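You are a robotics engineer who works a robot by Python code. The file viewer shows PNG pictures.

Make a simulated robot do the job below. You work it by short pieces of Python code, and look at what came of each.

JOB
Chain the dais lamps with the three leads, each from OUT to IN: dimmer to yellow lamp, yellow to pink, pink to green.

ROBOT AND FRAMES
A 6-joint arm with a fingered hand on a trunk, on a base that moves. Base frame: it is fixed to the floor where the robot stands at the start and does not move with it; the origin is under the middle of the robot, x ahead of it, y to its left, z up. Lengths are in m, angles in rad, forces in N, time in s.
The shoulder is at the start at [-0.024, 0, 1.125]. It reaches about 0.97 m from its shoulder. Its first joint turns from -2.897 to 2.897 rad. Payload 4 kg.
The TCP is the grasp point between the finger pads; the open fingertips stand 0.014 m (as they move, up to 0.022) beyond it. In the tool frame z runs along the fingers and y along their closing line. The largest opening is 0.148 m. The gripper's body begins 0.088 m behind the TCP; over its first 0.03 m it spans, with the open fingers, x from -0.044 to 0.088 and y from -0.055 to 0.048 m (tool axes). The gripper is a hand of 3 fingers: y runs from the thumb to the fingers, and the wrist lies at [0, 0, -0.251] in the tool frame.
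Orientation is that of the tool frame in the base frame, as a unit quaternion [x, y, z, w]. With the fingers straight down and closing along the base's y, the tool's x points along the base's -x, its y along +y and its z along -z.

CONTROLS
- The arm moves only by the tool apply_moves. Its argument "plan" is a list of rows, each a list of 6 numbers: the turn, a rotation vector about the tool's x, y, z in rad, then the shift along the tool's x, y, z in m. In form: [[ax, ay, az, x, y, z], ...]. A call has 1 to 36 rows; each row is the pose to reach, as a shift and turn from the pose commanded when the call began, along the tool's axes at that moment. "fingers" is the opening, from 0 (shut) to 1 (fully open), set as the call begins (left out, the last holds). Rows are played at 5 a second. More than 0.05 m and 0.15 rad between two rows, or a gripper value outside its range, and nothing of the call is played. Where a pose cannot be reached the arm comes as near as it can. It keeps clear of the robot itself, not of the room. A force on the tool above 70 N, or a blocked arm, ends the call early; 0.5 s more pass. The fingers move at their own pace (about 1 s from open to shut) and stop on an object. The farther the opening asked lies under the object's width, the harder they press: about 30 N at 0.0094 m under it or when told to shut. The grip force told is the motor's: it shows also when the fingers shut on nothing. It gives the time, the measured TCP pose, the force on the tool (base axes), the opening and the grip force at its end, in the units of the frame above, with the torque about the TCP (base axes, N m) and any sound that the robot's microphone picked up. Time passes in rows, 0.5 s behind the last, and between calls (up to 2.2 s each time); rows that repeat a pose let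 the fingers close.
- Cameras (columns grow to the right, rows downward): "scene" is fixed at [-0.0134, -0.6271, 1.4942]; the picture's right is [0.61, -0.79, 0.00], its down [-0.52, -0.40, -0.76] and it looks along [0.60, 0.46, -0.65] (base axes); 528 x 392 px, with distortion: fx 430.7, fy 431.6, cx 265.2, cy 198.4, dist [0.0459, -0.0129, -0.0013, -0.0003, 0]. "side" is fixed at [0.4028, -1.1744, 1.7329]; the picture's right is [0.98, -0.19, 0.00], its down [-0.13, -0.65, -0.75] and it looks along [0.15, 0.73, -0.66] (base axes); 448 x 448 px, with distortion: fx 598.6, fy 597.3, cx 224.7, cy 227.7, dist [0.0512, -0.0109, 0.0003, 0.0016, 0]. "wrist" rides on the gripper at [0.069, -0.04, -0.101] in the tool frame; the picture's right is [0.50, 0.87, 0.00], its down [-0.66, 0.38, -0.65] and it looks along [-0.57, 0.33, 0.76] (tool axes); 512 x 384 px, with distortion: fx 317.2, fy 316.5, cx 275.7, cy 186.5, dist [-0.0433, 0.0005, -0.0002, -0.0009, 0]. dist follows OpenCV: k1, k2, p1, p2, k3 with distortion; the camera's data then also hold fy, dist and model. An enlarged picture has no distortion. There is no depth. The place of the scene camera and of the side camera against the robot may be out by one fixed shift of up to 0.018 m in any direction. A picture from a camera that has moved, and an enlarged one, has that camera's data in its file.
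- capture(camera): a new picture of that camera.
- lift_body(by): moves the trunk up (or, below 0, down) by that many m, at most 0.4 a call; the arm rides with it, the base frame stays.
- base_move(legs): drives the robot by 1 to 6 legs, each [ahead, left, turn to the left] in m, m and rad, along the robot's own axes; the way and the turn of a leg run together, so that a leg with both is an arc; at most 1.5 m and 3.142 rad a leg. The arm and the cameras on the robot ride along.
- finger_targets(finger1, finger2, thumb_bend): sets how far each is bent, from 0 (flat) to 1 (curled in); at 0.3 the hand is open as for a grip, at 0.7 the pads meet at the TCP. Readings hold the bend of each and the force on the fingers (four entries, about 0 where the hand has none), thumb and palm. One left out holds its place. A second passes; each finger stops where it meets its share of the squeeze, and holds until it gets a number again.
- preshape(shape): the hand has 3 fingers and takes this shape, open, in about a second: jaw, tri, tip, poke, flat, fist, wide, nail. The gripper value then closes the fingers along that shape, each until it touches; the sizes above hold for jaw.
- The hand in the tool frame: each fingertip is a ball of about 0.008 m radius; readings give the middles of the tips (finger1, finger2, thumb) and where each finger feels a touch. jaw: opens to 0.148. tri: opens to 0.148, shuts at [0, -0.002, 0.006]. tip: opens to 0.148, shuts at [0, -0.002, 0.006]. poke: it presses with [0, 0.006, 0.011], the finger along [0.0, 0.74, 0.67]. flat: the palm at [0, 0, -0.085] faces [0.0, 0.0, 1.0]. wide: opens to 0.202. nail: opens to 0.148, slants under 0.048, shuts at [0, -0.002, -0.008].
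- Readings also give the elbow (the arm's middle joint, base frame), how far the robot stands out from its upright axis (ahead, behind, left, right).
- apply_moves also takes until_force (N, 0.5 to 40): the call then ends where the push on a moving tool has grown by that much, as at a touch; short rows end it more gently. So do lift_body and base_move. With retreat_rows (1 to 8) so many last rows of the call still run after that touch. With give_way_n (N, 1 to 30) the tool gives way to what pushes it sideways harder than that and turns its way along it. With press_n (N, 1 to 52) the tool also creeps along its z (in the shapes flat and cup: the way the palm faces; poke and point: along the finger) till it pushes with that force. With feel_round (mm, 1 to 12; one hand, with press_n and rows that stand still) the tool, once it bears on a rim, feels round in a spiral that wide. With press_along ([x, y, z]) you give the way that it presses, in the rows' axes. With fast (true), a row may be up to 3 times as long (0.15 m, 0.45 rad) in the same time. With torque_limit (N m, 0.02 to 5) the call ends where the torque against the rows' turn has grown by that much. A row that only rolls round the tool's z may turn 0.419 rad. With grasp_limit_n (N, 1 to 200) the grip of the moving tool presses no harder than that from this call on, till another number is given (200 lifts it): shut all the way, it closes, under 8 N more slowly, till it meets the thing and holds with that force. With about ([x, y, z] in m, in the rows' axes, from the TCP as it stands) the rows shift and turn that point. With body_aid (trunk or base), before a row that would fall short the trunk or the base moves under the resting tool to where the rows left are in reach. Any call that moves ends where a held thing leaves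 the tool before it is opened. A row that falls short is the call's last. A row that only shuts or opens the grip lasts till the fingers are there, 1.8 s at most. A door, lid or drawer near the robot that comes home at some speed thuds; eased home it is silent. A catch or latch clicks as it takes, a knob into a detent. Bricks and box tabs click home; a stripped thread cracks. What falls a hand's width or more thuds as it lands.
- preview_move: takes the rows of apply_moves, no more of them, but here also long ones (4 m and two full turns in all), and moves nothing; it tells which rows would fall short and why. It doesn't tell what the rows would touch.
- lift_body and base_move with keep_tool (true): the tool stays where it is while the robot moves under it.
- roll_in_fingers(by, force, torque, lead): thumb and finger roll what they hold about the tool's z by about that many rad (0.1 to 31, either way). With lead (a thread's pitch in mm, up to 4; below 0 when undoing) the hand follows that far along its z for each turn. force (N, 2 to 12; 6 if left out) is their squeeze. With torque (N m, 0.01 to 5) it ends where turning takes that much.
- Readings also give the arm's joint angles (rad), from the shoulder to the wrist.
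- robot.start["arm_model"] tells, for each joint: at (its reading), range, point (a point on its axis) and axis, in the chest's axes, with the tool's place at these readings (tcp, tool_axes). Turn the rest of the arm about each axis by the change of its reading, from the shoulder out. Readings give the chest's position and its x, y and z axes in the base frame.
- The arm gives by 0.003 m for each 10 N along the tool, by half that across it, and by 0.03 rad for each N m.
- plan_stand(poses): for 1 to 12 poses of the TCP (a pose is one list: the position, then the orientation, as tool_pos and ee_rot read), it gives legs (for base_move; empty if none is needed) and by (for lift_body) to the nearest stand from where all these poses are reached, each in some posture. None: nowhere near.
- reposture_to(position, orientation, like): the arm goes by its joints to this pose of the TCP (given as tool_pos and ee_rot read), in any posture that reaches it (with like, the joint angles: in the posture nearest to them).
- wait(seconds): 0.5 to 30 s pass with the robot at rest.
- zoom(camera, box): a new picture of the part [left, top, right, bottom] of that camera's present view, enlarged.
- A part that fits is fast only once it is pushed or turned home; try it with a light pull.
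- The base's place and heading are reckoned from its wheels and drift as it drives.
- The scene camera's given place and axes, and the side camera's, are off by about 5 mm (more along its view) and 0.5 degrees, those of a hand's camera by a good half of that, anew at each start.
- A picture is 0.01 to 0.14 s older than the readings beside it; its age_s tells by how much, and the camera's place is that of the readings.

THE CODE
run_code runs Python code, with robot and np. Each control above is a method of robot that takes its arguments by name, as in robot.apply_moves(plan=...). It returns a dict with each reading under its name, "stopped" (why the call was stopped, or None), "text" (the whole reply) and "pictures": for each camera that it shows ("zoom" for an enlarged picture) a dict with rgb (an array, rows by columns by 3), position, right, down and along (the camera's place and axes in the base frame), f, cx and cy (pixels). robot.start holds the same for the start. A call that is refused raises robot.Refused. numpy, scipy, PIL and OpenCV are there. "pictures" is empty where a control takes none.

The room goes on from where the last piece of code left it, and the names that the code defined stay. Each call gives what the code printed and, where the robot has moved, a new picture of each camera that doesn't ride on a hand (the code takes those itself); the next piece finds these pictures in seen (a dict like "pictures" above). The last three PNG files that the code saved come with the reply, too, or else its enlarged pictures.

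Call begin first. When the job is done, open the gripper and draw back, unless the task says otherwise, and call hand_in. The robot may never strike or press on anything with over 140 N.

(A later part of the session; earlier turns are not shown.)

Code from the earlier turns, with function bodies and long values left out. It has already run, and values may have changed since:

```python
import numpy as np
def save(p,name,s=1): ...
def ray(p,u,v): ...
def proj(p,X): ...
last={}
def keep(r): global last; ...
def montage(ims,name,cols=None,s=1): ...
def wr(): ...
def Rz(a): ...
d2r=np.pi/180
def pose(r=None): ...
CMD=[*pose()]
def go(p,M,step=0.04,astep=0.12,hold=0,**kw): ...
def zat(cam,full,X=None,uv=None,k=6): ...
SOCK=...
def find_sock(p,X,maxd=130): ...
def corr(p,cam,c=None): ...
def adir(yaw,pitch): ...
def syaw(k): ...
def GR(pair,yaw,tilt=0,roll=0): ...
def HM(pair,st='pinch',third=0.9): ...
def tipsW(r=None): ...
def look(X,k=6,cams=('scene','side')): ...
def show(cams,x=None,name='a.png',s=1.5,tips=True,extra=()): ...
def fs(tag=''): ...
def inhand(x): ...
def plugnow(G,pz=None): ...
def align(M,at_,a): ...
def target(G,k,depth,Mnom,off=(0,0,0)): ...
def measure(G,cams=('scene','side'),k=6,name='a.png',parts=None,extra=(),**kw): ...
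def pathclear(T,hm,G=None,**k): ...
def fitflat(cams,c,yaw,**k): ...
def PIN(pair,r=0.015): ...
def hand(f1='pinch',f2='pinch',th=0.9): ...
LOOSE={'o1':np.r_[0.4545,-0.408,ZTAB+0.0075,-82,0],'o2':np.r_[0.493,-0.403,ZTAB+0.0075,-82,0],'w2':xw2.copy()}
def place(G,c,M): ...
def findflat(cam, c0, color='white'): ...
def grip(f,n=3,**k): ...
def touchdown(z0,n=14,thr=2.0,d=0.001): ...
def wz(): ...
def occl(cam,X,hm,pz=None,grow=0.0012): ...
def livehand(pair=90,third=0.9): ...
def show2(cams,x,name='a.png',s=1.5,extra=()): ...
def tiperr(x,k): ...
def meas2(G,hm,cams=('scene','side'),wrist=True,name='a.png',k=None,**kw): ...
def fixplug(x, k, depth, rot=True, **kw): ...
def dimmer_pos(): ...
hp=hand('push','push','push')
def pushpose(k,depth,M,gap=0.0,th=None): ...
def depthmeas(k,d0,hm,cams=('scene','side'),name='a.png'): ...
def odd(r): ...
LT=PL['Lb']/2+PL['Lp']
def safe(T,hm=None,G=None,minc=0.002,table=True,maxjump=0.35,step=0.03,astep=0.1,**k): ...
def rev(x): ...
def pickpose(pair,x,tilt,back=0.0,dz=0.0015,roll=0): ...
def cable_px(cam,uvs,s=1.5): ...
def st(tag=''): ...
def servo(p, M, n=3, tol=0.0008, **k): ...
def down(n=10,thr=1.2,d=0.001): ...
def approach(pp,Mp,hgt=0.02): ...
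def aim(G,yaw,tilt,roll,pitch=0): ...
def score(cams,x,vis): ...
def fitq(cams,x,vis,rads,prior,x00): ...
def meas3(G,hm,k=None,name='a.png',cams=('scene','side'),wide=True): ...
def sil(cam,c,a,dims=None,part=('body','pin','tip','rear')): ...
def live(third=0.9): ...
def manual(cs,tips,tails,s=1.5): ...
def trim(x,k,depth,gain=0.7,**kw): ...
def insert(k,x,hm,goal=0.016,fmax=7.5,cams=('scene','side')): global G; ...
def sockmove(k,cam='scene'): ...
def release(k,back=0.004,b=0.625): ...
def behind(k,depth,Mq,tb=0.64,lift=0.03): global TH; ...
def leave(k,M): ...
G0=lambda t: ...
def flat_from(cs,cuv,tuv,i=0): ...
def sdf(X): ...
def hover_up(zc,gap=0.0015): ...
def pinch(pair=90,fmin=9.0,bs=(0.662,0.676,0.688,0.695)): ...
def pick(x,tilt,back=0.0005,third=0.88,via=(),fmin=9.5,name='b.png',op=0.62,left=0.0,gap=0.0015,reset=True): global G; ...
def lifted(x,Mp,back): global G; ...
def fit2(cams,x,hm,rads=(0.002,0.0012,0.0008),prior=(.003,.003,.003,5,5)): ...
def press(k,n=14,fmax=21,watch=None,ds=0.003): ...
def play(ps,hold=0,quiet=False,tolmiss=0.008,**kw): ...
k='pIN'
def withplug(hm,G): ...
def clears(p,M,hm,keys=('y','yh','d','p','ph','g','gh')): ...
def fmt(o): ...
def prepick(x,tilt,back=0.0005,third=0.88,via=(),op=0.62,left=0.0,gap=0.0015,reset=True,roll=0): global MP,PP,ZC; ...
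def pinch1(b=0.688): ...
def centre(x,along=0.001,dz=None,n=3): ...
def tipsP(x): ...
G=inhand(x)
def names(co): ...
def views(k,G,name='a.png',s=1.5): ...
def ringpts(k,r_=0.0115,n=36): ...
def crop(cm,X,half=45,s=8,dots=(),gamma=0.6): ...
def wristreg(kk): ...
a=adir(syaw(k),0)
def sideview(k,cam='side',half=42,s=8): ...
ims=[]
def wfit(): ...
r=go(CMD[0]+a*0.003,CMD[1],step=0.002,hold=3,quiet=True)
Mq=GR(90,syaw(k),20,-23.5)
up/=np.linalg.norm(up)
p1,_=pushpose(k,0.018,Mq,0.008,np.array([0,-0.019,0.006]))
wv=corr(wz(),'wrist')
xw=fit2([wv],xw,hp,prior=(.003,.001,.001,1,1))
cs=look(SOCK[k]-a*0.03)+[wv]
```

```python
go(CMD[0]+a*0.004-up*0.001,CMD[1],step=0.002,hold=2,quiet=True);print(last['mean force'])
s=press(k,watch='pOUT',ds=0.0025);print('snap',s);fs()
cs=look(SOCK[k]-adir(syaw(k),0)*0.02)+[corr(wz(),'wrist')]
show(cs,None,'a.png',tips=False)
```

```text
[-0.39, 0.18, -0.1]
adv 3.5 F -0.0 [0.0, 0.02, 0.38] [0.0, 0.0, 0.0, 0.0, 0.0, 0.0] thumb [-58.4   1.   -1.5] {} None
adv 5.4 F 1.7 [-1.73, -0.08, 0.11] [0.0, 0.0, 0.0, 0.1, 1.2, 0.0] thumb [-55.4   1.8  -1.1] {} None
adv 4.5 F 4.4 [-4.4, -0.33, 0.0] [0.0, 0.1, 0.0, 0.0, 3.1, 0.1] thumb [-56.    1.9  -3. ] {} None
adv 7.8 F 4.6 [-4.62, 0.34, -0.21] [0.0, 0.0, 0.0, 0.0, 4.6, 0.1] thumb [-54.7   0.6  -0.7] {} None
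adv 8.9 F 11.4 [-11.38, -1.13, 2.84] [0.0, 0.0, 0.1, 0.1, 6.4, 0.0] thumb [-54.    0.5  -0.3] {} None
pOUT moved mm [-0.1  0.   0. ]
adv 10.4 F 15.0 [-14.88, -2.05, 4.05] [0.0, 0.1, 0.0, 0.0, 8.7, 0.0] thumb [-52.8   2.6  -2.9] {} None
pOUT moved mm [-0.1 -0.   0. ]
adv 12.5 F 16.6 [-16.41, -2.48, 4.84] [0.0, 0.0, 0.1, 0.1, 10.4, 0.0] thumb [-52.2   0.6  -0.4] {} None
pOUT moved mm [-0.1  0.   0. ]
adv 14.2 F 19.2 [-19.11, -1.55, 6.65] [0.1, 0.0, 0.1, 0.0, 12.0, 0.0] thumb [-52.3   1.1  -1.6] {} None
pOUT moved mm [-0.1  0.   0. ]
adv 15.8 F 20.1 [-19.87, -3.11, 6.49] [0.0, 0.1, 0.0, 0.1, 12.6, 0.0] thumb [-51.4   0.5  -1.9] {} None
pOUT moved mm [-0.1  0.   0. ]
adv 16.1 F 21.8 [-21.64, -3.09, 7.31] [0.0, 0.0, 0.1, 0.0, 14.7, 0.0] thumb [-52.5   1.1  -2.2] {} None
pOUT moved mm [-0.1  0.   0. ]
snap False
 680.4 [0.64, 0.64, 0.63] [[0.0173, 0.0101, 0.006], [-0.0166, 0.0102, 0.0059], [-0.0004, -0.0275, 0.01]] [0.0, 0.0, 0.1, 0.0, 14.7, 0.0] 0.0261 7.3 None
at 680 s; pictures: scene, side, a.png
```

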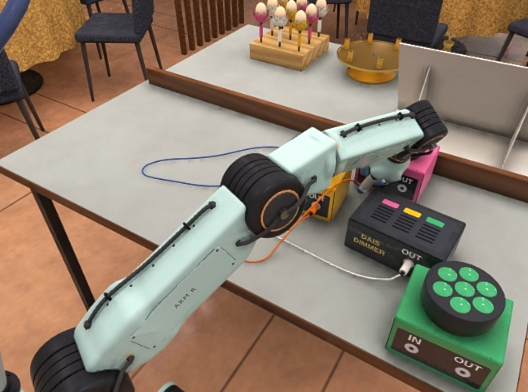

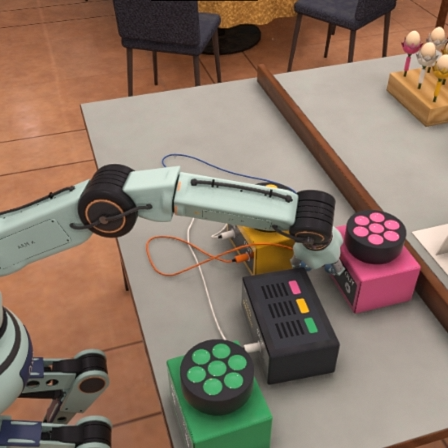

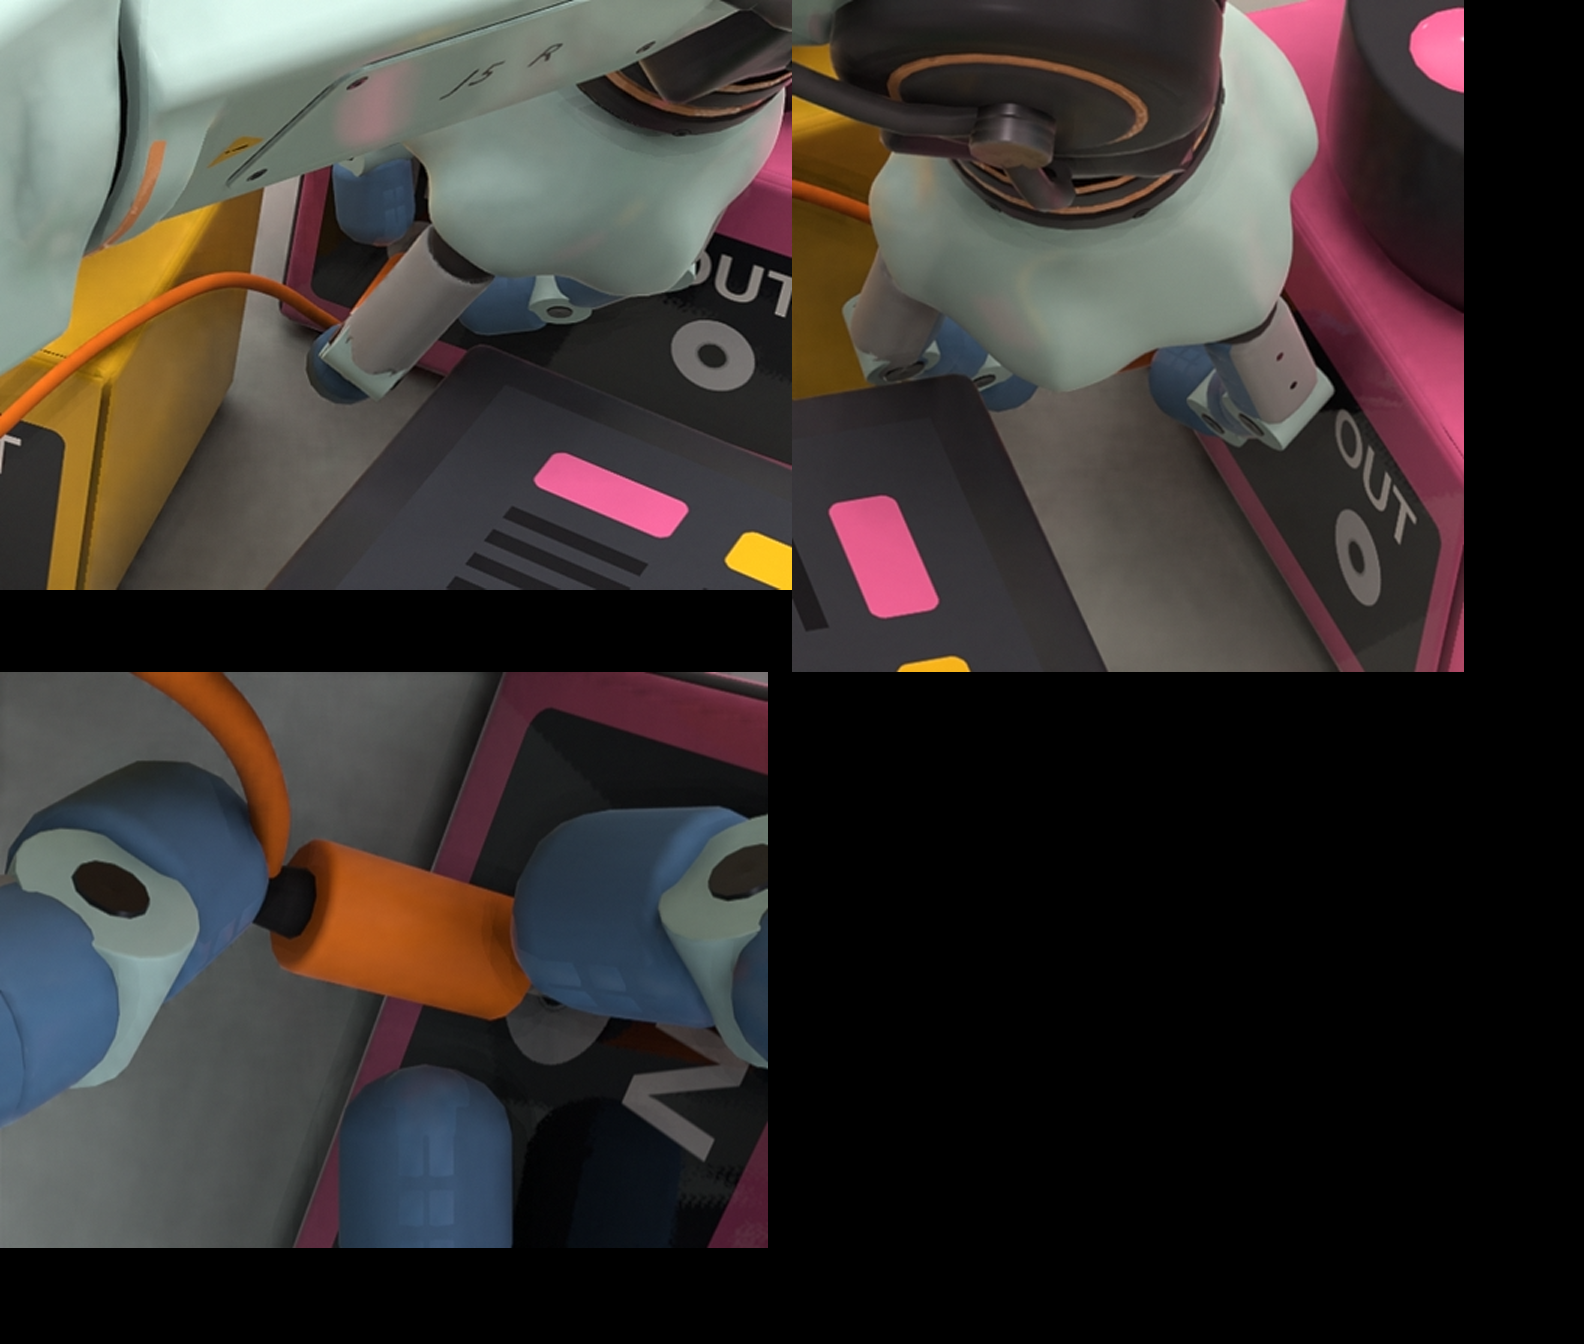

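```python
def press2(k,n=20,fmax=21,watch=None,ds=0.002,gain=0.0004,first=0.0):
    Rk=Rz(syaw(k)*d2r);snap=False;F=np.array(last.get('mean force',last['force']))@Rk
    for i in range(n):
        lat=np.clip(F[1:]*gain,-0.002,0.002);adv=first if i==0 and first else (ds if np.linalg.norm(F[1:])<max(1.5,-F[0]*0.18) else 0)
        r=go(CMD[0]+Rk@np.r_[adv,lat],CMD[1],step=0.003,hold=2,quiet=True);F=np.array(r['mean force'])@Rk
        tp=Rk.T@(tipsW()[2]-SOCK[k])
        print('F',F.round(1),r['finger forces'],'thumb',(tp*1000).round(1),r['fingertips'][2],odd(r),r['stopped'])
        if 'snap' in str(odd(r)): return True
        if watch and -F[0]>12:
            d=sockmove(watch)
            if d is not None and np.linalg.norm(d)>0.003: break
        if -F[0]>fmax or r['stopped'] or max(r['finger forces'][:2])>3: break
        if np.hypot(tp[1],tp[2])>0.005: print('thumb off axis');break
    return False
go(CMD[0]-a*0.006,CMD[1],step=0.003,hold=2,quiet=True);print(last['mean force']);fs()
s=press2(k,watch='pOUT');print('snap',s);fs()
cs=look(SOCK[k]-adir(syaw(k),0)*0.02)+[corr(wz(),'wrist')]
show(cs,None,'a.png',tips=False)
```

```text
[-15.84, -2.06, 5.61]
 681.3 [0.64, 0.64, 0.64] [[0.0173, 0.0101, 0.006], [-0.0166, 0.0102, 0.0059], [0.0006, -0.0249, 0.0096]] [0.0, 0.1, 0.1, 0.0, 9.7, 0.0] 0.0234 4.7 None
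F [-14.8  -1.1   3.4] [0.1, 0.1, 0.0, 0.0, 9.0, 0.0] thumb [-50.9  -0.1  -1.5] [-0.0004, -0.0238, 0.0089] {} None
pOUT moved mm [-0.  0.  0.]
F [-9.6 -0.1  0.5] [0.0, 0.1, 0.0, 0.0, 5.1, 0.0] thumb [-46.6  -0.   -0.9] [-0.0004, -0.021, 0.0092] {} None
F [-9.3 -0.2  0.8] [0.1, 0.0, 0.0, 0.0, 5.2, 0.0] thumb [-44.2   0.6  -1.7] [-0.0004, -0.021, 0.0092] {'heard': 'snap'} None
snap True
 683.4 [0.64, 0.64, 0.66] [[0.0173, 0.0101, 0.006], [-0.0166, 0.0102, 0.0059], [-0.0004, -0.021, 0.0092]] [0.1, 0.0, 0.0, 0.0, 5.2, 0.0] 0.0199 2.6 None
at 683 s; pictures: scene, side, a.png
```

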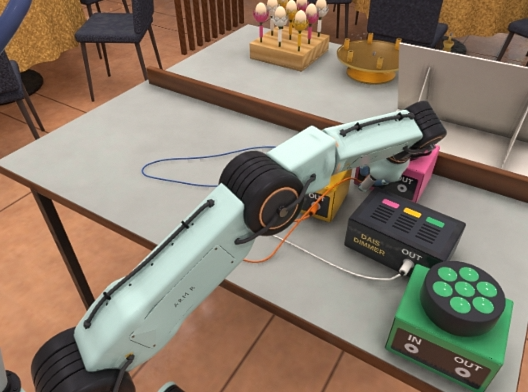

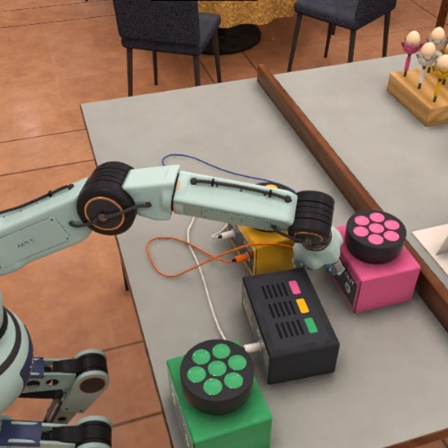

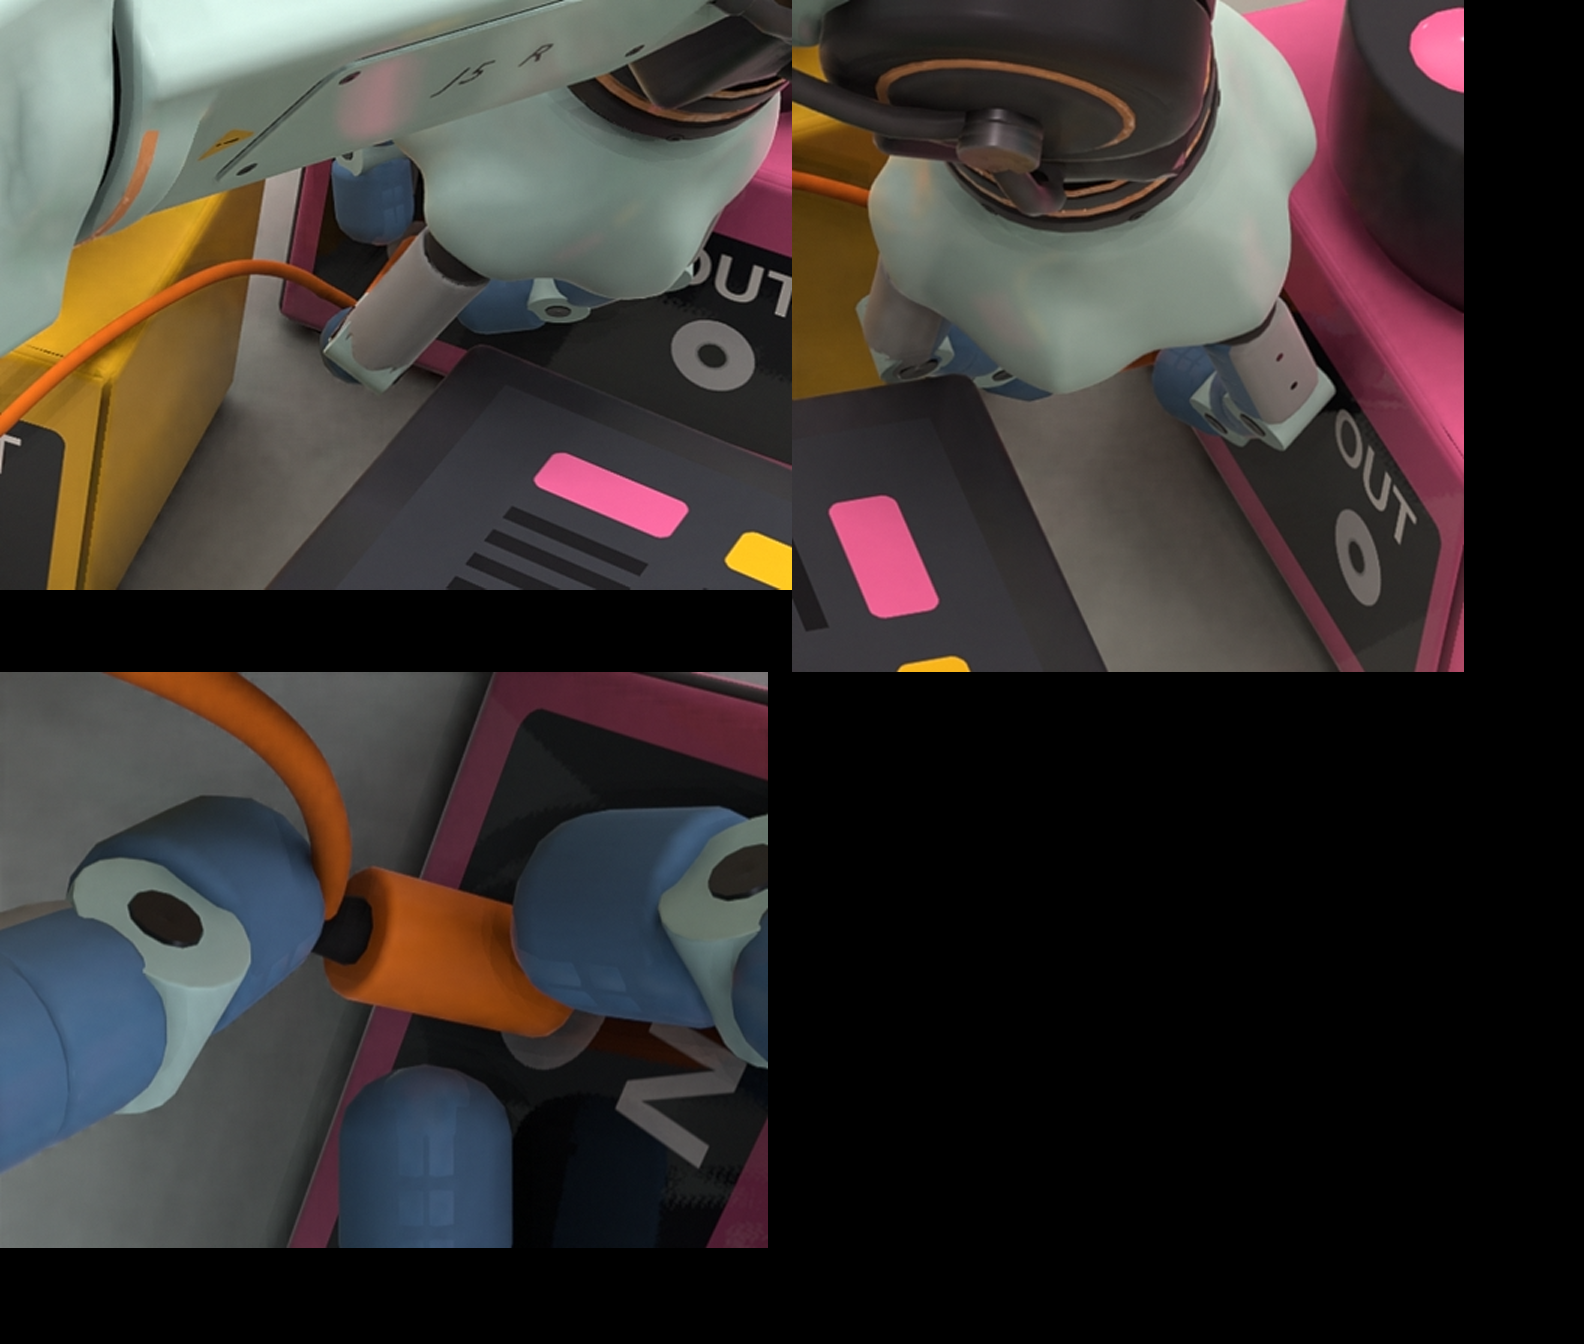

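```python
r=go(CMD[0]+a*0.002,CMD[1],step=0.003,hold=2,quiet=True);print(r['mean force'],odd(r))
go(CMD[0]-a*0.022,CMD[1],step=0.004,hold=2,quiet=True);print(last['mean force']);fs();CMD[:]=pose()
wv=corr(wz(),'wrist');xw=fit2([wv],np.r_[SOCK[k]+a*(0.03-LT),syaw(k),0],hp,prior=(.003,.001,.001,1,1));tiperr(xw,k)
LOOSE['o1']=np.r_[SOCK[k]+a*(0.03-LT),syaw(k),0]
T=[(CMD[0]+up*0.012,CMD[1]),(CMD[0]+up*0.02+[0,0,0.05],CMD[1]),(CMD[0]+up*0.02+[-0.01,0,0.13],CMD[1])]
safe(T,hp,step=0.012,quiet=True);st()
cs=look(SOCK[k]-a*0.02);show2(cs+[wv],xw,'a.png')
```

```text
[-9.04, -0.55, 0.63] {}
[0.04, 0.16, 0.01]
 686.1 [0.64, 0.64, 0.67] [[0.0173, 0.0101, 0.006], [-0.0166, 0.0102, 0.0059], [-0.0011, -0.0114, 0.0057]] [0.0, 0.0, 0.0, 0.0, 0.0, 0.1] 0.012 0.1 None
plug [ 0.7841 -0.3348  0.8442  6.1659  0.1497] woff [-0.1  0.1] inl 22/25 [25]
tip depth/left/up mm [28.7101 -0.634   0.1464] dyaw 0.2 pitch 0.1
chk err 0.0014 jump 0.16 min|j6| 1.27 [ 0.38  0.76  0.    0.21  0.61  1.73 -0.22]
path clearance (np.float64(0.0047), 'thp', 'd', array([ 0.756, -0.348,  0.868]))
NOT SAFE, not moving
 686.1 [[0.0173, 0.0101, 0.006], [-0.0166, 0.0102, 0.0059], [-0.0011, -0.0114, 0.0057]] [0.0, 0.0, 0.0, 0.0, 0.0, 0.1] None None
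at 686 s; pictures: scene, side, a.png
```

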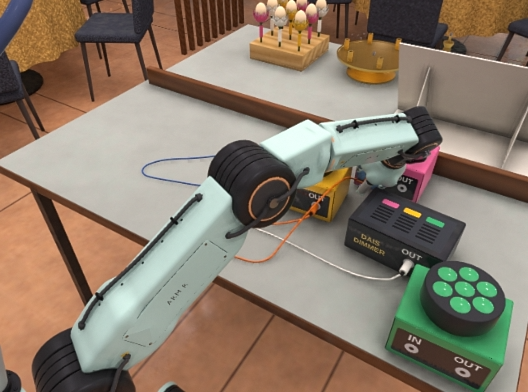

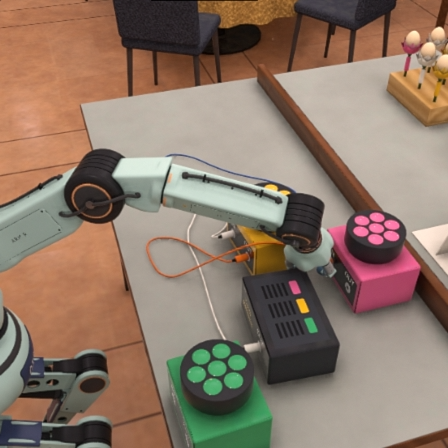

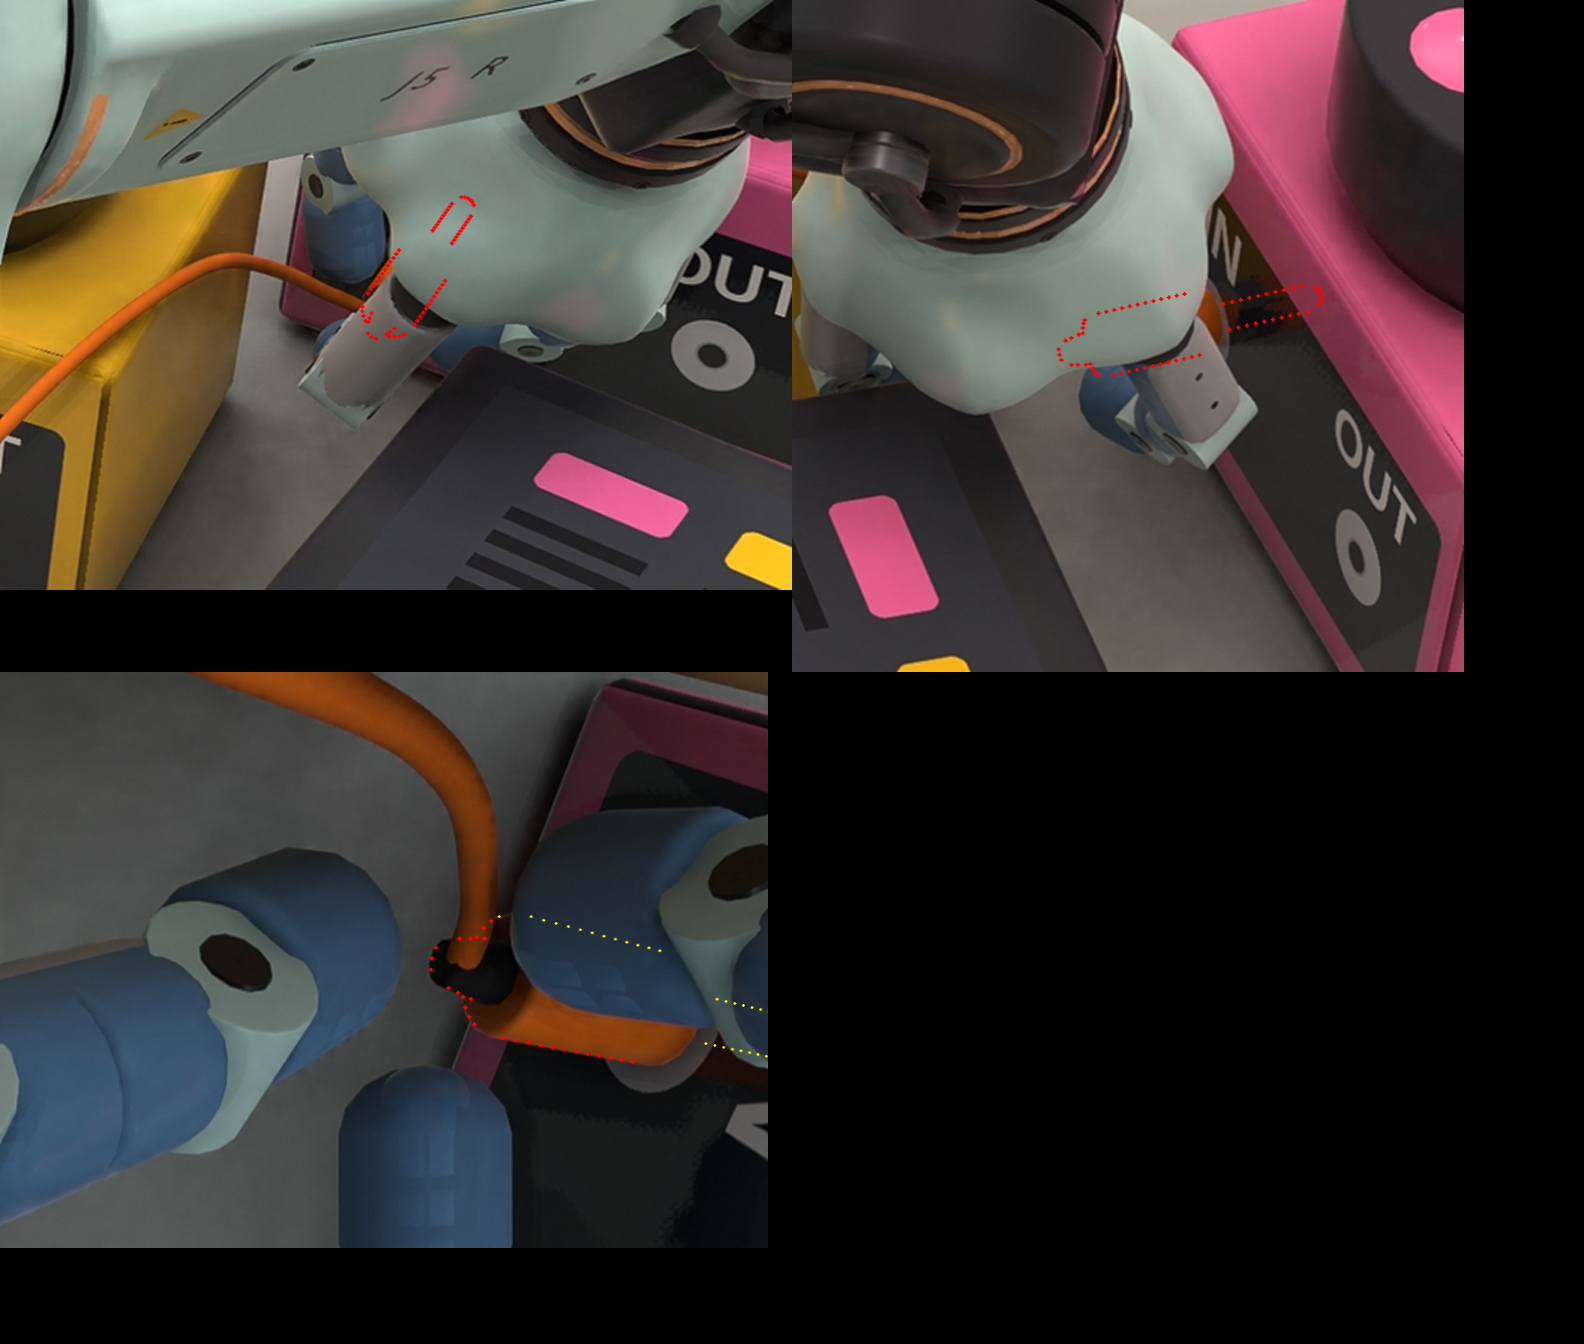

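```python
T=[(CMD[0]+up*0.012,CMD[1]),(CMD[0]+up*0.02+[0,0,0.05],CMD[1]),(np.array([0.69,-0.355,0.96]),CMD[1]),(np.array([0.56,-0.35,1.01]),GR(90,6,25,-10)),(np.array([0.45,-0.33,1.03]),GR(90,6,20,10))]
safe(T,hp,step=0.015,astep=0.06,quiet=True,hold=2);st()
cs=look(SOCK[k]-a*0.02);xw=fit2(cs,LOOSE['o1'],hp);tiperr(xw,k);show2(cs,xw,'a.png');sockmove('pOUT');dimmer_pos()
```

```text
chk err 0.0000 jump 0.09 min|j6| 1.08 [ 0.24 -0.45  0.    1.88  0.01  1.09 -0.36]
path clearance (np.float64(0.0047), 'thp', 'd', array([ 0.756, -0.348,  0.868]))
 692.2 [[0.0173, 0.0101, 0.006], [-0.0166, 0.0102, 0.0059], [-0.0011, -0.0114, 0.0057]] [0.0, 0.1, 0.0, 0.0, 0.0, 0.0] None None
plug [ 0.7855 -0.334   0.8446  6.2672 -0.1995] woff [0. 0.] inl 76/82 [41, 41]
tip depth/left/up mm [30.2117  0.1507  0.3484] dyaw 0.3 pitch -0.2
pOUT moved mm [-0.1  0.   0. ]
dimmer tabs moved mm [array([-0.06,  0.  ]), array([-0.05,  0.01])]
at 692 s; pictures: scene, side, a.png
```

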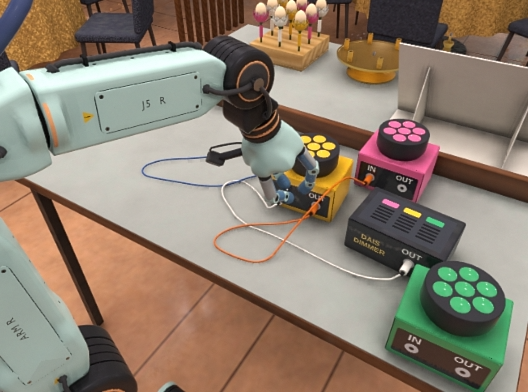

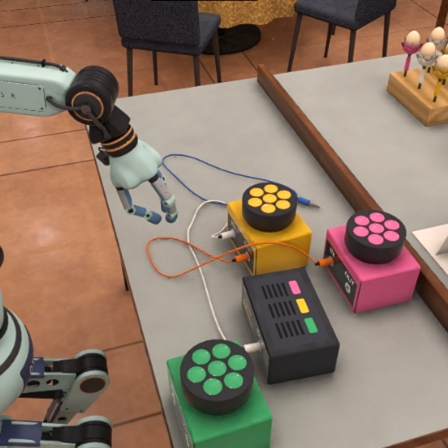

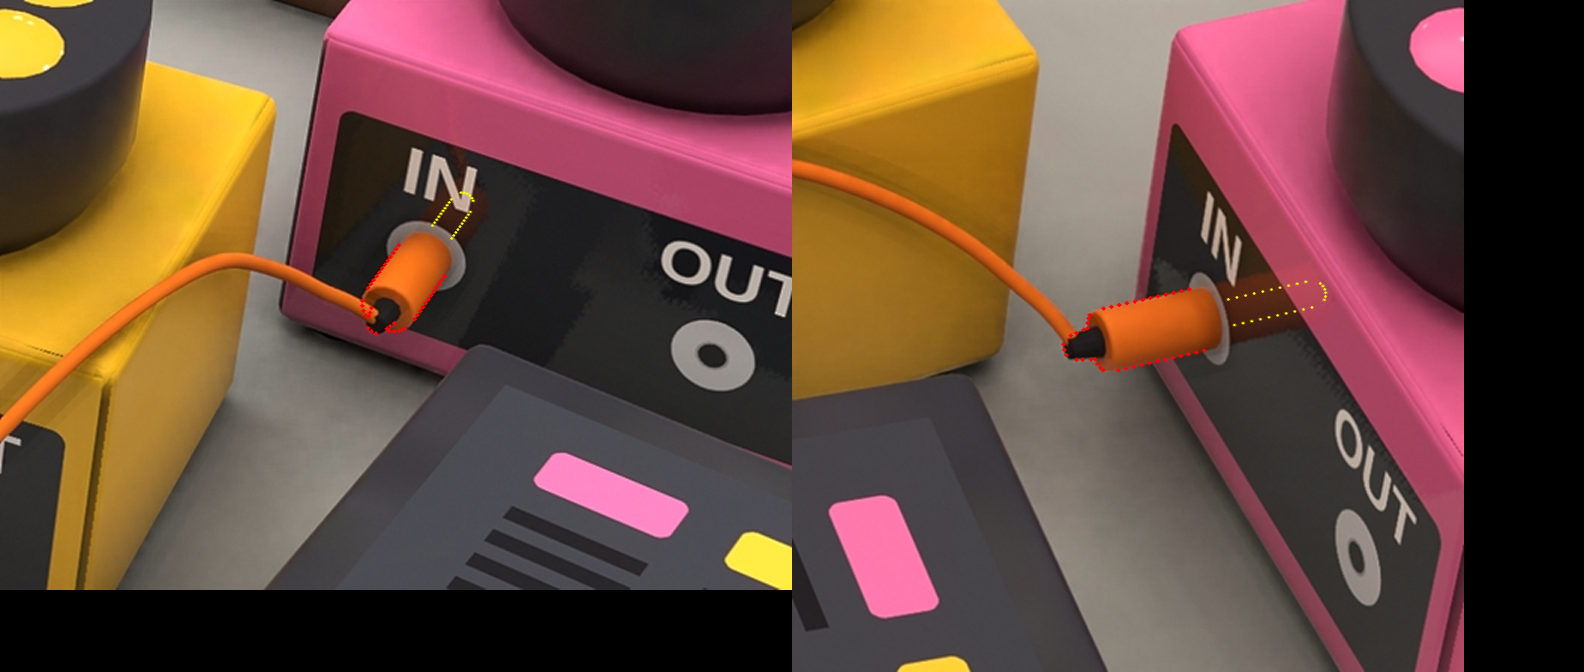

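```python
k='pOUT';a=adir(syaw(k),0)
KEYS=('y','yh','d','p','ph','o1','table')
def mincl(p,M,hm):
    S_,nm=hm;d=sdf(p+S_[:,:3]@M.T);best=(9,)
    for kk in KEYS:
        v=d[kk]-S_[:,3];i=v.argmin()
        if v[i]<best[0]: best=(v[i],nm[i],kk)
    return best
for rev in (0,1):
  for third in (1.0,0.9):
    hm_=HM(90,'pinch',third);print('rev',rev,'third',third)
    for s_ in (0.056,0.050,0.044,0.038,0.032,0.026,0.02):
        res=[]
        for tilt in range(-30,31,3):
            for roll in range(-30,46,5):
                M=GR(90,syaw(k)+180*rev,tilt,roll);p=SOCK[k]-a*s_-M@np.array([0,0.007,0.008])
                c=mincl(p,M,hm_);res.append((c[0],tilt,roll,c[1],c[2]))
        res.sort(reverse=True);r0=[r for r in res if r[2]==0]
        print(' s %.0f'%(s_*1000),['%.1f t%d r%d %s-%s'%(r[0]*1000,*r[1:]) for r in res[:3]],'| roll0',['%.1f t%d %s-%s'%(r[0]*1000,r[1],*r[3:]) for r in r0[:2]])
```

```text
rev 0 third 1.0
 s 56 ['10.3 t-15 r-15 thp-d', '9.3 t-18 r-20 palm-p', '9.2 t-15 r-20 thp-d'] | roll0 ['7.5 t-9 thp-d', '5.9 t-6 thp-d']
 s 50 ['9.7 t-12 r-15 thd-p', '9.7 t-12 r-20 thd-p', '9.1 t-9 r-10 thp-d'] | roll0 ['7.0 t-6 thp-d', '4.8 t-3 thp-d']
 s 44 ['8.2 t-6 r-15 thd-p', '8.2 t-6 r-10 thd-p', '8.2 t-6 r-5 thd-p'] | roll0 ['7.1 t-3 thp-d', '5.7 t-6 palm-ph']
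 s 38 ['7.0 t0 r-5 thd-p', '7.0 t0 r-10 thd-p', '7.0 t0 r-15 thd-p'] | roll0 ['7.0 t0 thd-p', '4.6 t-3 thd-p']
 s 32 ['5.6 t6 r-5 thp-d', '5.5 t6 r-10 thp-d', '5.4 t6 r0 thp-d'] | roll0 ['5.4 t6 thp-d', '3.5 t3 thd-p']
 s 26 ['4.5 t12 r-20 thp-d', '4.4 t12 r-15 thp-d', '4.4 t12 r-10 thp-d'] | roll0 ['4.0 t12 thp-d', '2.6 t9 thd-p']
 s 20 ['3.1 t18 r-5 thp-d', '3.0 t18 r-10 thp-d', '3.0 t18 r0 thp-d'] | roll0 ['3.0 t18 thp-d', '1.9 t15 thd-p']
rev 0 third 0.9
 s 56 ['9.2 t-18 r-20 thp-d', '7.9 t-15 r-15 thm-d', '7.7 t-18 r-15 palm-ph'] | roll0 ['4.1 t-9 thm-d', '4.0 t-12 palm-ph']
 s 50 ['9.0 t-15 r-20 f1p-p', '8.6 t-15 r-25 thp-d', '8.3 t-12 r-15 thp-d'] | roll0 ['4.7 t-9 palm-ph', '4.5 t-6 thm-d']
 s 44 ['8.6 t-9 r-15 f1p-p', '8.2 t-9 r-10 palm-ph', '7.8 t-9 r-20 thp-d'] | roll0 ['5.7 t-6 palm-ph', '4.1 t-3 thp-d']
 s 38 ['7.1 t-3 r-5 thp-d', '6.9 t-3 r-10 thp-d', '6.3 t-3 r-15 thp-d'] | roll0 ['5.2 t-3 palm-ph', '3.9 t0 thp-d']
 s 32 ['6.1 t0 r-30 f1p-p', '5.8 t0 r-25 f1p-p', '5.4 t0 r-20 f1p-p'] | roll0 ['4.7 t0 palm-ph', '4.5 t3 thp-d']
 s 26 ['5.4 t6 r-25 thd-p', '5.4 t6 r-30 thd-p', '5.4 t6 r-20 thd-p'] | roll0 ['4.8 t6 f1p-p', '2.7 t9 thp-d']
 s 20 ['3.2 t15 r-10 thp-d', '3.0 t15 r-5 thp-d', '2.9 t12 r5 thd-p'] | roll0 ['2.9 t12 thd-p', '2.7 t15 thp-d']
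rev 1 third 1.0
 s 56 ['3.6 t6 r45 thd-d', '3.3 t6 r5 thd-d', '3.3 t6 r10 thd-d'] | roll0 ['3.2 t6 thd-d', '0.6 t3 thd-d']
 s 50 ['4.4 t0 r45 thd-d', '4.2 t0 r40 thd-d', '3.4 t0 r25 thd-d'] | roll0 ['3.0 t0 thd-d', '1.7 t3 thp-p']
 s 44 ['5.5 t-6 r45 thd-d', '5.3 t-6 r40 thd-d', '5.0 t-6 r35 thd-d'] | roll0 ['3.4 t-6 thd-d', '3.2 t-3 thp-p']
 s 38 ['6.6 t-12 r40 thd-d', '6.4 t-12 r35 thd-d', '6.2 t-12 r30 thd-d'] | roll0 ['4.6 t-12 thd-d', '3.9 t-9 thp-p']
 s 32 ['7.6 t-18 r25 thp-p', '7.6 t-18 r35 thp-p', '7.6 t-18 r30 thp-p'] | roll0 ['5.6 t-18 f2p-d', '4.3 t-15 thp-p']
 s 26 ['8.2 t-24 r10 thp-p', '8.2 t-24 r15 thp-p', '7.9 t-24 r20 f1p-d'] | roll0 ['6.0 t-24 f2p-d', '4.9 t-21 thp-p']
 s 20 ['8.3 t-30 r-30 palm-d', '8.3 t-30 r10 f1p-d', '7.3 t-30 r-25 f2p-d'] | roll0 ['5.7 t-27 thp-p', '5.3 t-30 f2p-d']
rev 1 third 0.9
 s 56 ['4.6 t3 r45 thp-p', '4.6 t0 r45 thd-d', '4.5 t0 r40 thd-d'] | roll0 ['3.5 t3 f2m-d', '1.1 t0 f2m-d']
 s 50 ['5.4 t-3 r45 thp-p', '5.3 t-3 r5 thp-p', '5.1 t-6 r40 f1p-d'] | roll0 ['4.3 t-3 f2m-d', '1.6 t-6 f2m-d']
 s 44 ['5.8 t-12 r-30 f2m-d', '5.4 t-9 r-30 thp-p', '5.4 t-9 r30 thp-p'] | roll0 ['4.2 t-9 f2p-d', '2.3 t-6 thp-p']
 s 38 ['6.9 t-18 r-30 f2m-d', '5.7 t-18 r-25 f2m-d', '5.7 t-15 r10 thp-p'] | roll0 ['3.1 t-15 f2p-d', '2.5 t-12 thp-p']
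 s 32 ['7.0 t-24 r-30 f2p-d', '6.3 t-21 r15 thp-p', '6.3 t-21 r-30 thp-p'] | roll0 ['3.0 t-18 thp-p', '2.7 t-21 f2p-d']
 s 26 ['7.0 t-27 r-30 thp-p', '6.7 t-27 r-25 f2p-d', '6.4 t-30 r-30 f2p-d'] | roll0 ['3.8 t-24 thp-p', '3.5 t-27 f2p-d']
 s 20 ['4.8 t-30 r0 thp-p', '4.7 t-30 r5 thp-p', '4.6 t-30 r10 thp-p'] | roll0 ['4.8 t-30 thp-p', '1.4 t-27 thp-p']
at 692 s; pictures: none, as the robot has not moved
```

```python
ss=np.arange(0.014,0.072,0.001)
def srange(hm_,tilt,roll,g,rev=0,minc=0.001):
    M=GR(90,syaw(k)+180*rev,tilt,roll);ok=[]
    for s_ in ss:
        c=mincl(SOCK[k]-a*s_-M@g,M,hm_);ok.append(c[0]>minc)
    ok=np.array(ok)
    return '%2.0f-%2.0f'%(ss[ok].min()*1000,ss[ok].max()*1000) if ok.any() else '  -  '
for third in (1.0,0.9):
    print('pinch third',third,'rolls -20..10')
    for tilt in (-6,-3,0,3,6,9,12,15):
        print('  t%3d'%tilt,[srange(HM(90,'pinch',third),tilt,roll,np.array([0,0.007,0.008])) for roll in (-20,-15,-10,-5,0,5,10,20)])
print('reverse pinch')
for tilt in (0,-4,-8,-12,-16,-20):
    print('  t%3d'%tilt,[srange(HM(90,'pinch',1.0),tilt,roll,np.array([0,0.007,0.008]),1) for roll in (-20,-10,0,10,20,30,40)])
print('pusher')
for tilt in (-27,-24,-21,-18,-15,-12,-9,-6,-3,0):
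    print('  t%3d'%tilt,[srange(hand('shut','shut',1.0),tilt,roll,np.array([0,0.0035,0.006])) for roll in (-30,-25,-20,-15,-10,-5,0)])
print({k_:v for k_,v in last.items() if k_ not in('text','pictures')})
```

```text
pinch third 1.0 rolls -20..10
  t -6 ['37-65', '37-70', '37-71', '37-71', '39-71', '44-71', '47-71', '49-62']
  t -3 ['35-53', '35-63', '35-68', '35-69', '35-70', '37-69', '40-67', '43-50']
  t  0 ['33-45', '33-49', '33-60', '33-65', '33-65', '33-64', '34-59', '36-43']
  t  3 ['30-40', '30-42', '30-43', '30-45', '30-46', '30-44', '30-42', '  -  ']
  t  6 ['27-36', '27-37', '27-37', '27-38', '27-38', '27-37', '27-36', '  -  ']
  t  9 ['25-32', '25-33', '25-33', '25-33', '25-33', '25-32', '25-32', '  -  ']
  t 12 ['22-29', '22-29', '22-29', '22-29', '22-29', '22-28', '22-28', '  -  ']
  t 15 ['20-26', '20-26', '20-26', '20-26', '20-26', '20-25', '20-25', '  -  ']
pinch third 0.9 rolls -20..10
  t -6 ['34-52', '34-55', '34-56', '36-57', '39-57', '44-56', '47-55', '49-50']
  t -3 ['31-45', '31-49', '31-51', '31-53', '34-52', '37-52', '40-50', '  -  ']
  t  0 ['28-39', '28-41', '29-43', '29-46', '29-46', '32-45', '34-42', '36-37']
  t  3 ['25-35', '25-36', '26-36', '26-37', '26-37', '26-36', '29-35', '  -  ']
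  t  6 ['22-31', '22-31', '23-32', '23-32', '23-32', '23-31', '23-30', '  -  ']
  t  9 ['20-27', '20-28', '20-28', '20-28', '20-27', '20-27', '20-26', '  -  ']
  t 12 ['19-25', '19-25', '19-24', '19-24', '19-24', '19-24', '19-23', '  -  ']
  t 15 ['17-21', '17-22', '17-22', '17-22', '17-21', '17-21', '17-21', '  -  ']
reverse pinch
  t  0 ['  -  ', '48-51', '46-52', '46-52', '46-52', '48-52', '46-53']
  t -4 ['43-46', '41-47', '41-48', '41-48', '42-48', '42-49', '41-49']
  t -8 ['37-43', '37-44', '37-44', '37-45', '37-45', '37-46', '37-46']
  t-12 ['32-40', '32-41', '32-41', '32-42', '32-42', '32-43', '32-43']
  t-16 ['28-37', '28-38', '28-38', '28-39', '28-39', '28-40', '28-40']
  t-20 ['24-35', '24-34', '24-34', '24-36', '24-37', '24-36', '24-28']
pusher
  t-27 ['  -  ', '  -  ', '  -  ', '  -  ', '  -  ', '  -  ', '  -  ']
  t-24 ['  -  ', '  -  ', '  -  ', '66-71', '  -  ', '  -  ', '  -  ']
  t-21 ['  -  ', '  -  ', '50-71', '57-71', '66-71', '  -  ', '  -  ']
  t-18 ['49-67', '49-71', '49-71', '51-71', '59-71', '64-71', '70-71']
  t-15 ['47-63', '47-69', '47-71', '47-71', '53-71', '58-71', '62-71']
  t-12 ['45-59', '45-63', '45-70', '45-71', '46-71', '52-71', '56-71']
  t -9 ['43-55', '43-58', '43-65', '43-70', '43-71', '45-71', '50-71']
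  t -6 ['41-52', '41-53', '41-56', '41-64', '41-68', '41-69', '43-69']
  t -3 ['38-48', '38-49', '38-51', '38-53', '38-61', '38-64', '38-64']
  t  0 ['36-45', '36-45', '36-46', '36-48', '36-49', '36-51', '36-51']
{'stopped': None, 'time': 692.2, 'tool_pos': [0.4521, -0.3322, 1.0308], 'ee_rot': [0.645, 0.74, 0.073, 0.178], 'force': [-0.3, 0.5, 0.2], 'mean force': [-0.81, -0.11, 0.23], 'ft_torque': [-0.01, 0.02, -0.01], 'width': 0.012, 'finger_force': 0.1, 'shape': 'fingers', 'bend': [0.64, 0.64, 0.67], 'finger forces': [0.0, 0.1, 0.0, 0.0, 0.0, 0.0], 'fingertips': [[0.0173, 0.0101, 0.006], [-0.0166, 0.0102, 0.0059], [-0.0011, -0.0114, 0.0057]], 'joint angles': [0.251, -0.445, 0.0, 1.873, 0.024, 1.093, -0.374], 'elbow': [0.0238, -0.2186, 1.2547], "joints allow a turn about the tool's z of": [3.316, -2.618], 'trunk travel left (down, up)': [-0.04, 0.277], 'robot x, y, heading': [0.0788, -0.249, 0.006], 'stands out': [0.404, 0.313, 0.353, 0.26], 'chest position': [0.0294, -0.2502, 0.8923], 'chest axes': [[0.9709, 0.0028, -0.2393], [-0.0029, 1.0, 0.0], [0.2393, 0.0007, 0.9709]]}
at 692 s; pictures: none, as the robot has not moved
```

```python
r=keep(robot.lift_body(by=0.12));print(r['stopped'],r['tool_pos'],r['chest position'],r['stands out'],r['joint angles'])
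r=keep(robot.base_move(legs=[[0.11,0,0]],until_force=10));print(r['stopped'],r['tool_pos'],r['chest position'],r['robot x, y, heading'],r['stands out'],odd(r))
CMD[:]=pose();print(r['text'][:300])
```

```text
None [0.4497, -0.3315, 1.151] [0.0095, -0.2501, 1.0168] [0.403, 0.315, 0.354, 0.26] [0.208, -0.351, 0.0, 1.852, -0.012, 1.068, -0.326]
None [0.5632, -0.3317, 1.1516] [0.124, -0.249, 1.0171] [0.1899, -0.2509, 0.009] [0.404, 0.314, 0.353, 0.26] {}
time: 697.0
tool_pos: [0.5632, -0.3317, 1.1516]
ee_rot: [0.644, 0.741, 0.071, 0.177]
force: [0.3, 0.4, -0.2]
ft_torque: [0.01, 0.01, -0.02]
width: 0.012
finger_force: 0.1
shape: fingers
bend: [0.64, 0.64, 0.67]
finger forces: [0.0, 0.0, 0.1, 0.0, 0.0, 0.0]
fingertips: [[0.0173, 0.0101, 0.006], [-0.0
at 697 s; pictures: scene, side
```

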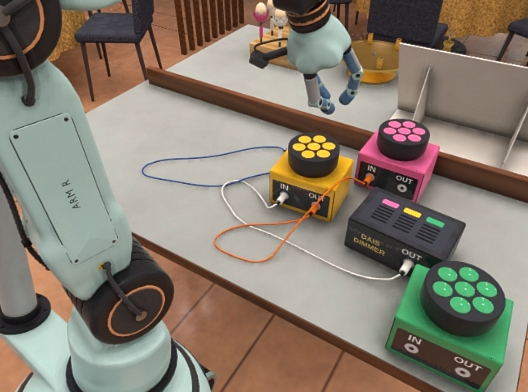

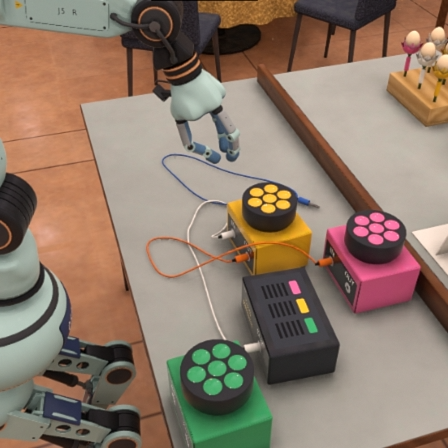

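```python
grip(0.6,5)
OB2=[]
def sv(names):
    W=corr(wr(),'wrist');got=[]
    for kk in names:
        X=SOCK[kk];u,v=proj(W,X)[0]
        if (X-W['position'])@W['along']<0.05 or not(15<u<497 and 15<v<369): continue
        z=corr(zat('wrist',W,X,k=4),'wrist');c=find_sock(z,X)
        if c is not None:
            o,d=ray(z,*c);OB2.append((kk,o,d/np.linalg.norm(d)));Xs=o+d*((X-o)@d)/(d@d);got.append((kk,((Xs-X)*1000).round(1)))
    print(got);return W
hw=HM(90,'open');ims=[]
for P_,M_ in [([0.62,-0.40,1.06],GR(90,10,20,10)),([0.64,-0.36,1.02],GR(90,-10,25,0)),([0.66,-0.47,1.03],GR(90,55,25,-5))]:
    if safe([(np.array(P_),M_)],hw,step=0.02,astep=0.08,hold=4,quiet=True,minc=0.04): ims.append(sv(['pOUT','gIN','gOUT']))
montage(ims,'a.png',3)
```

```text
chk err 0.0000 jump 0.05 min|j6| 0.82 [ 0.38 -0.12  0.    1.88  0.14  0.82 -0.64]
path clearance (np.float64(0.1295), 'f1d', 'yh', array([ 0.62, -0.4 ,  1.06]))
[('pOUT', array([ 0. , -0.5,  0.2]))]
chk err 0.0000 jump 0.10 min|j6| 0.64 [ 0.27 -0.09  0.    1.98  0.14  0.64 -0.17]
path clearance (np.float64(0.0748), 'f1d', 'yh', array([ 0.64, -0.36,  1.02]))
[('pOUT', array([-0.1,  0.5, -0.4]))]
chk err 0.0000 jump 0.18 min|j6| 0.66 [ 0.67  0.37  0.    1.33  0.56  1.43 -1.72]
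path clearance (np.float64(0.0765), 'f1d', 'yh', array([ 0.641, -0.363,  1.02 ]))
[('pOUT', array([ 1.3, -0.7,  1. ]))]
at 707 s; pictures: scene, side, a.png
```

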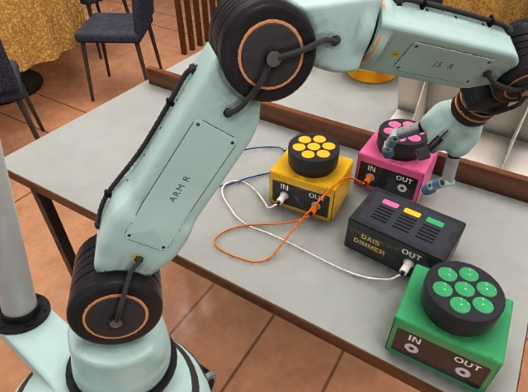

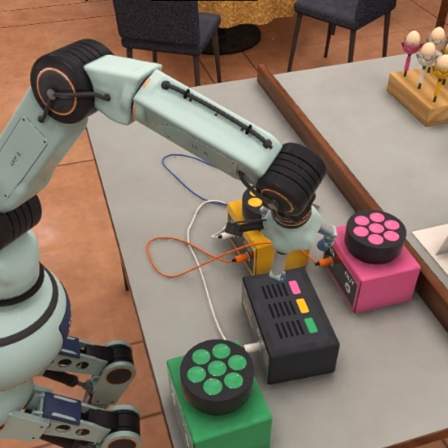

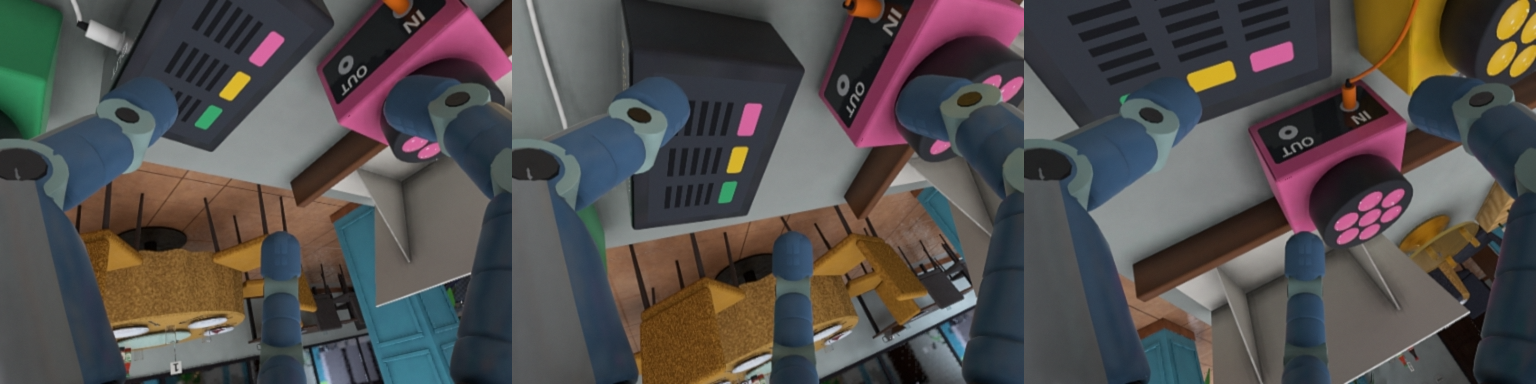

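```python
T=[(np.array([0.64,-0.36,1.05]),GR(90,0,20,0)),(np.array([0.66,-0.15,1.05]),GR(90,-30,15,0)),(np.array([0.76,-0.05,0.96]),GR(90,-44,15,10))]
safe(T,hw,step=0.025,astep=0.08,hold=4,quiet=True,minc=0.03)
W=corr(wr(),'wrist');save(W['rgb'],'a.png',2)
cs=look([0.80,-0.10,0.81],4,('side',))+look([0.6,-0.03,0.81],4,('side',));montage(cs,'b.png',2,1.5)
```

```text
chk err 0.0000 jump 0.17 min|j6| 0.86 [-0.46  0.67  0.    0.92 -0.39  1.46  1.27]
path clearance (np.float64(0.0616), 'f2d', 'yh', array([ 0.701, -0.109,  1.013]))
at 714 s; pictures: scene, side, a.png, b.png
```

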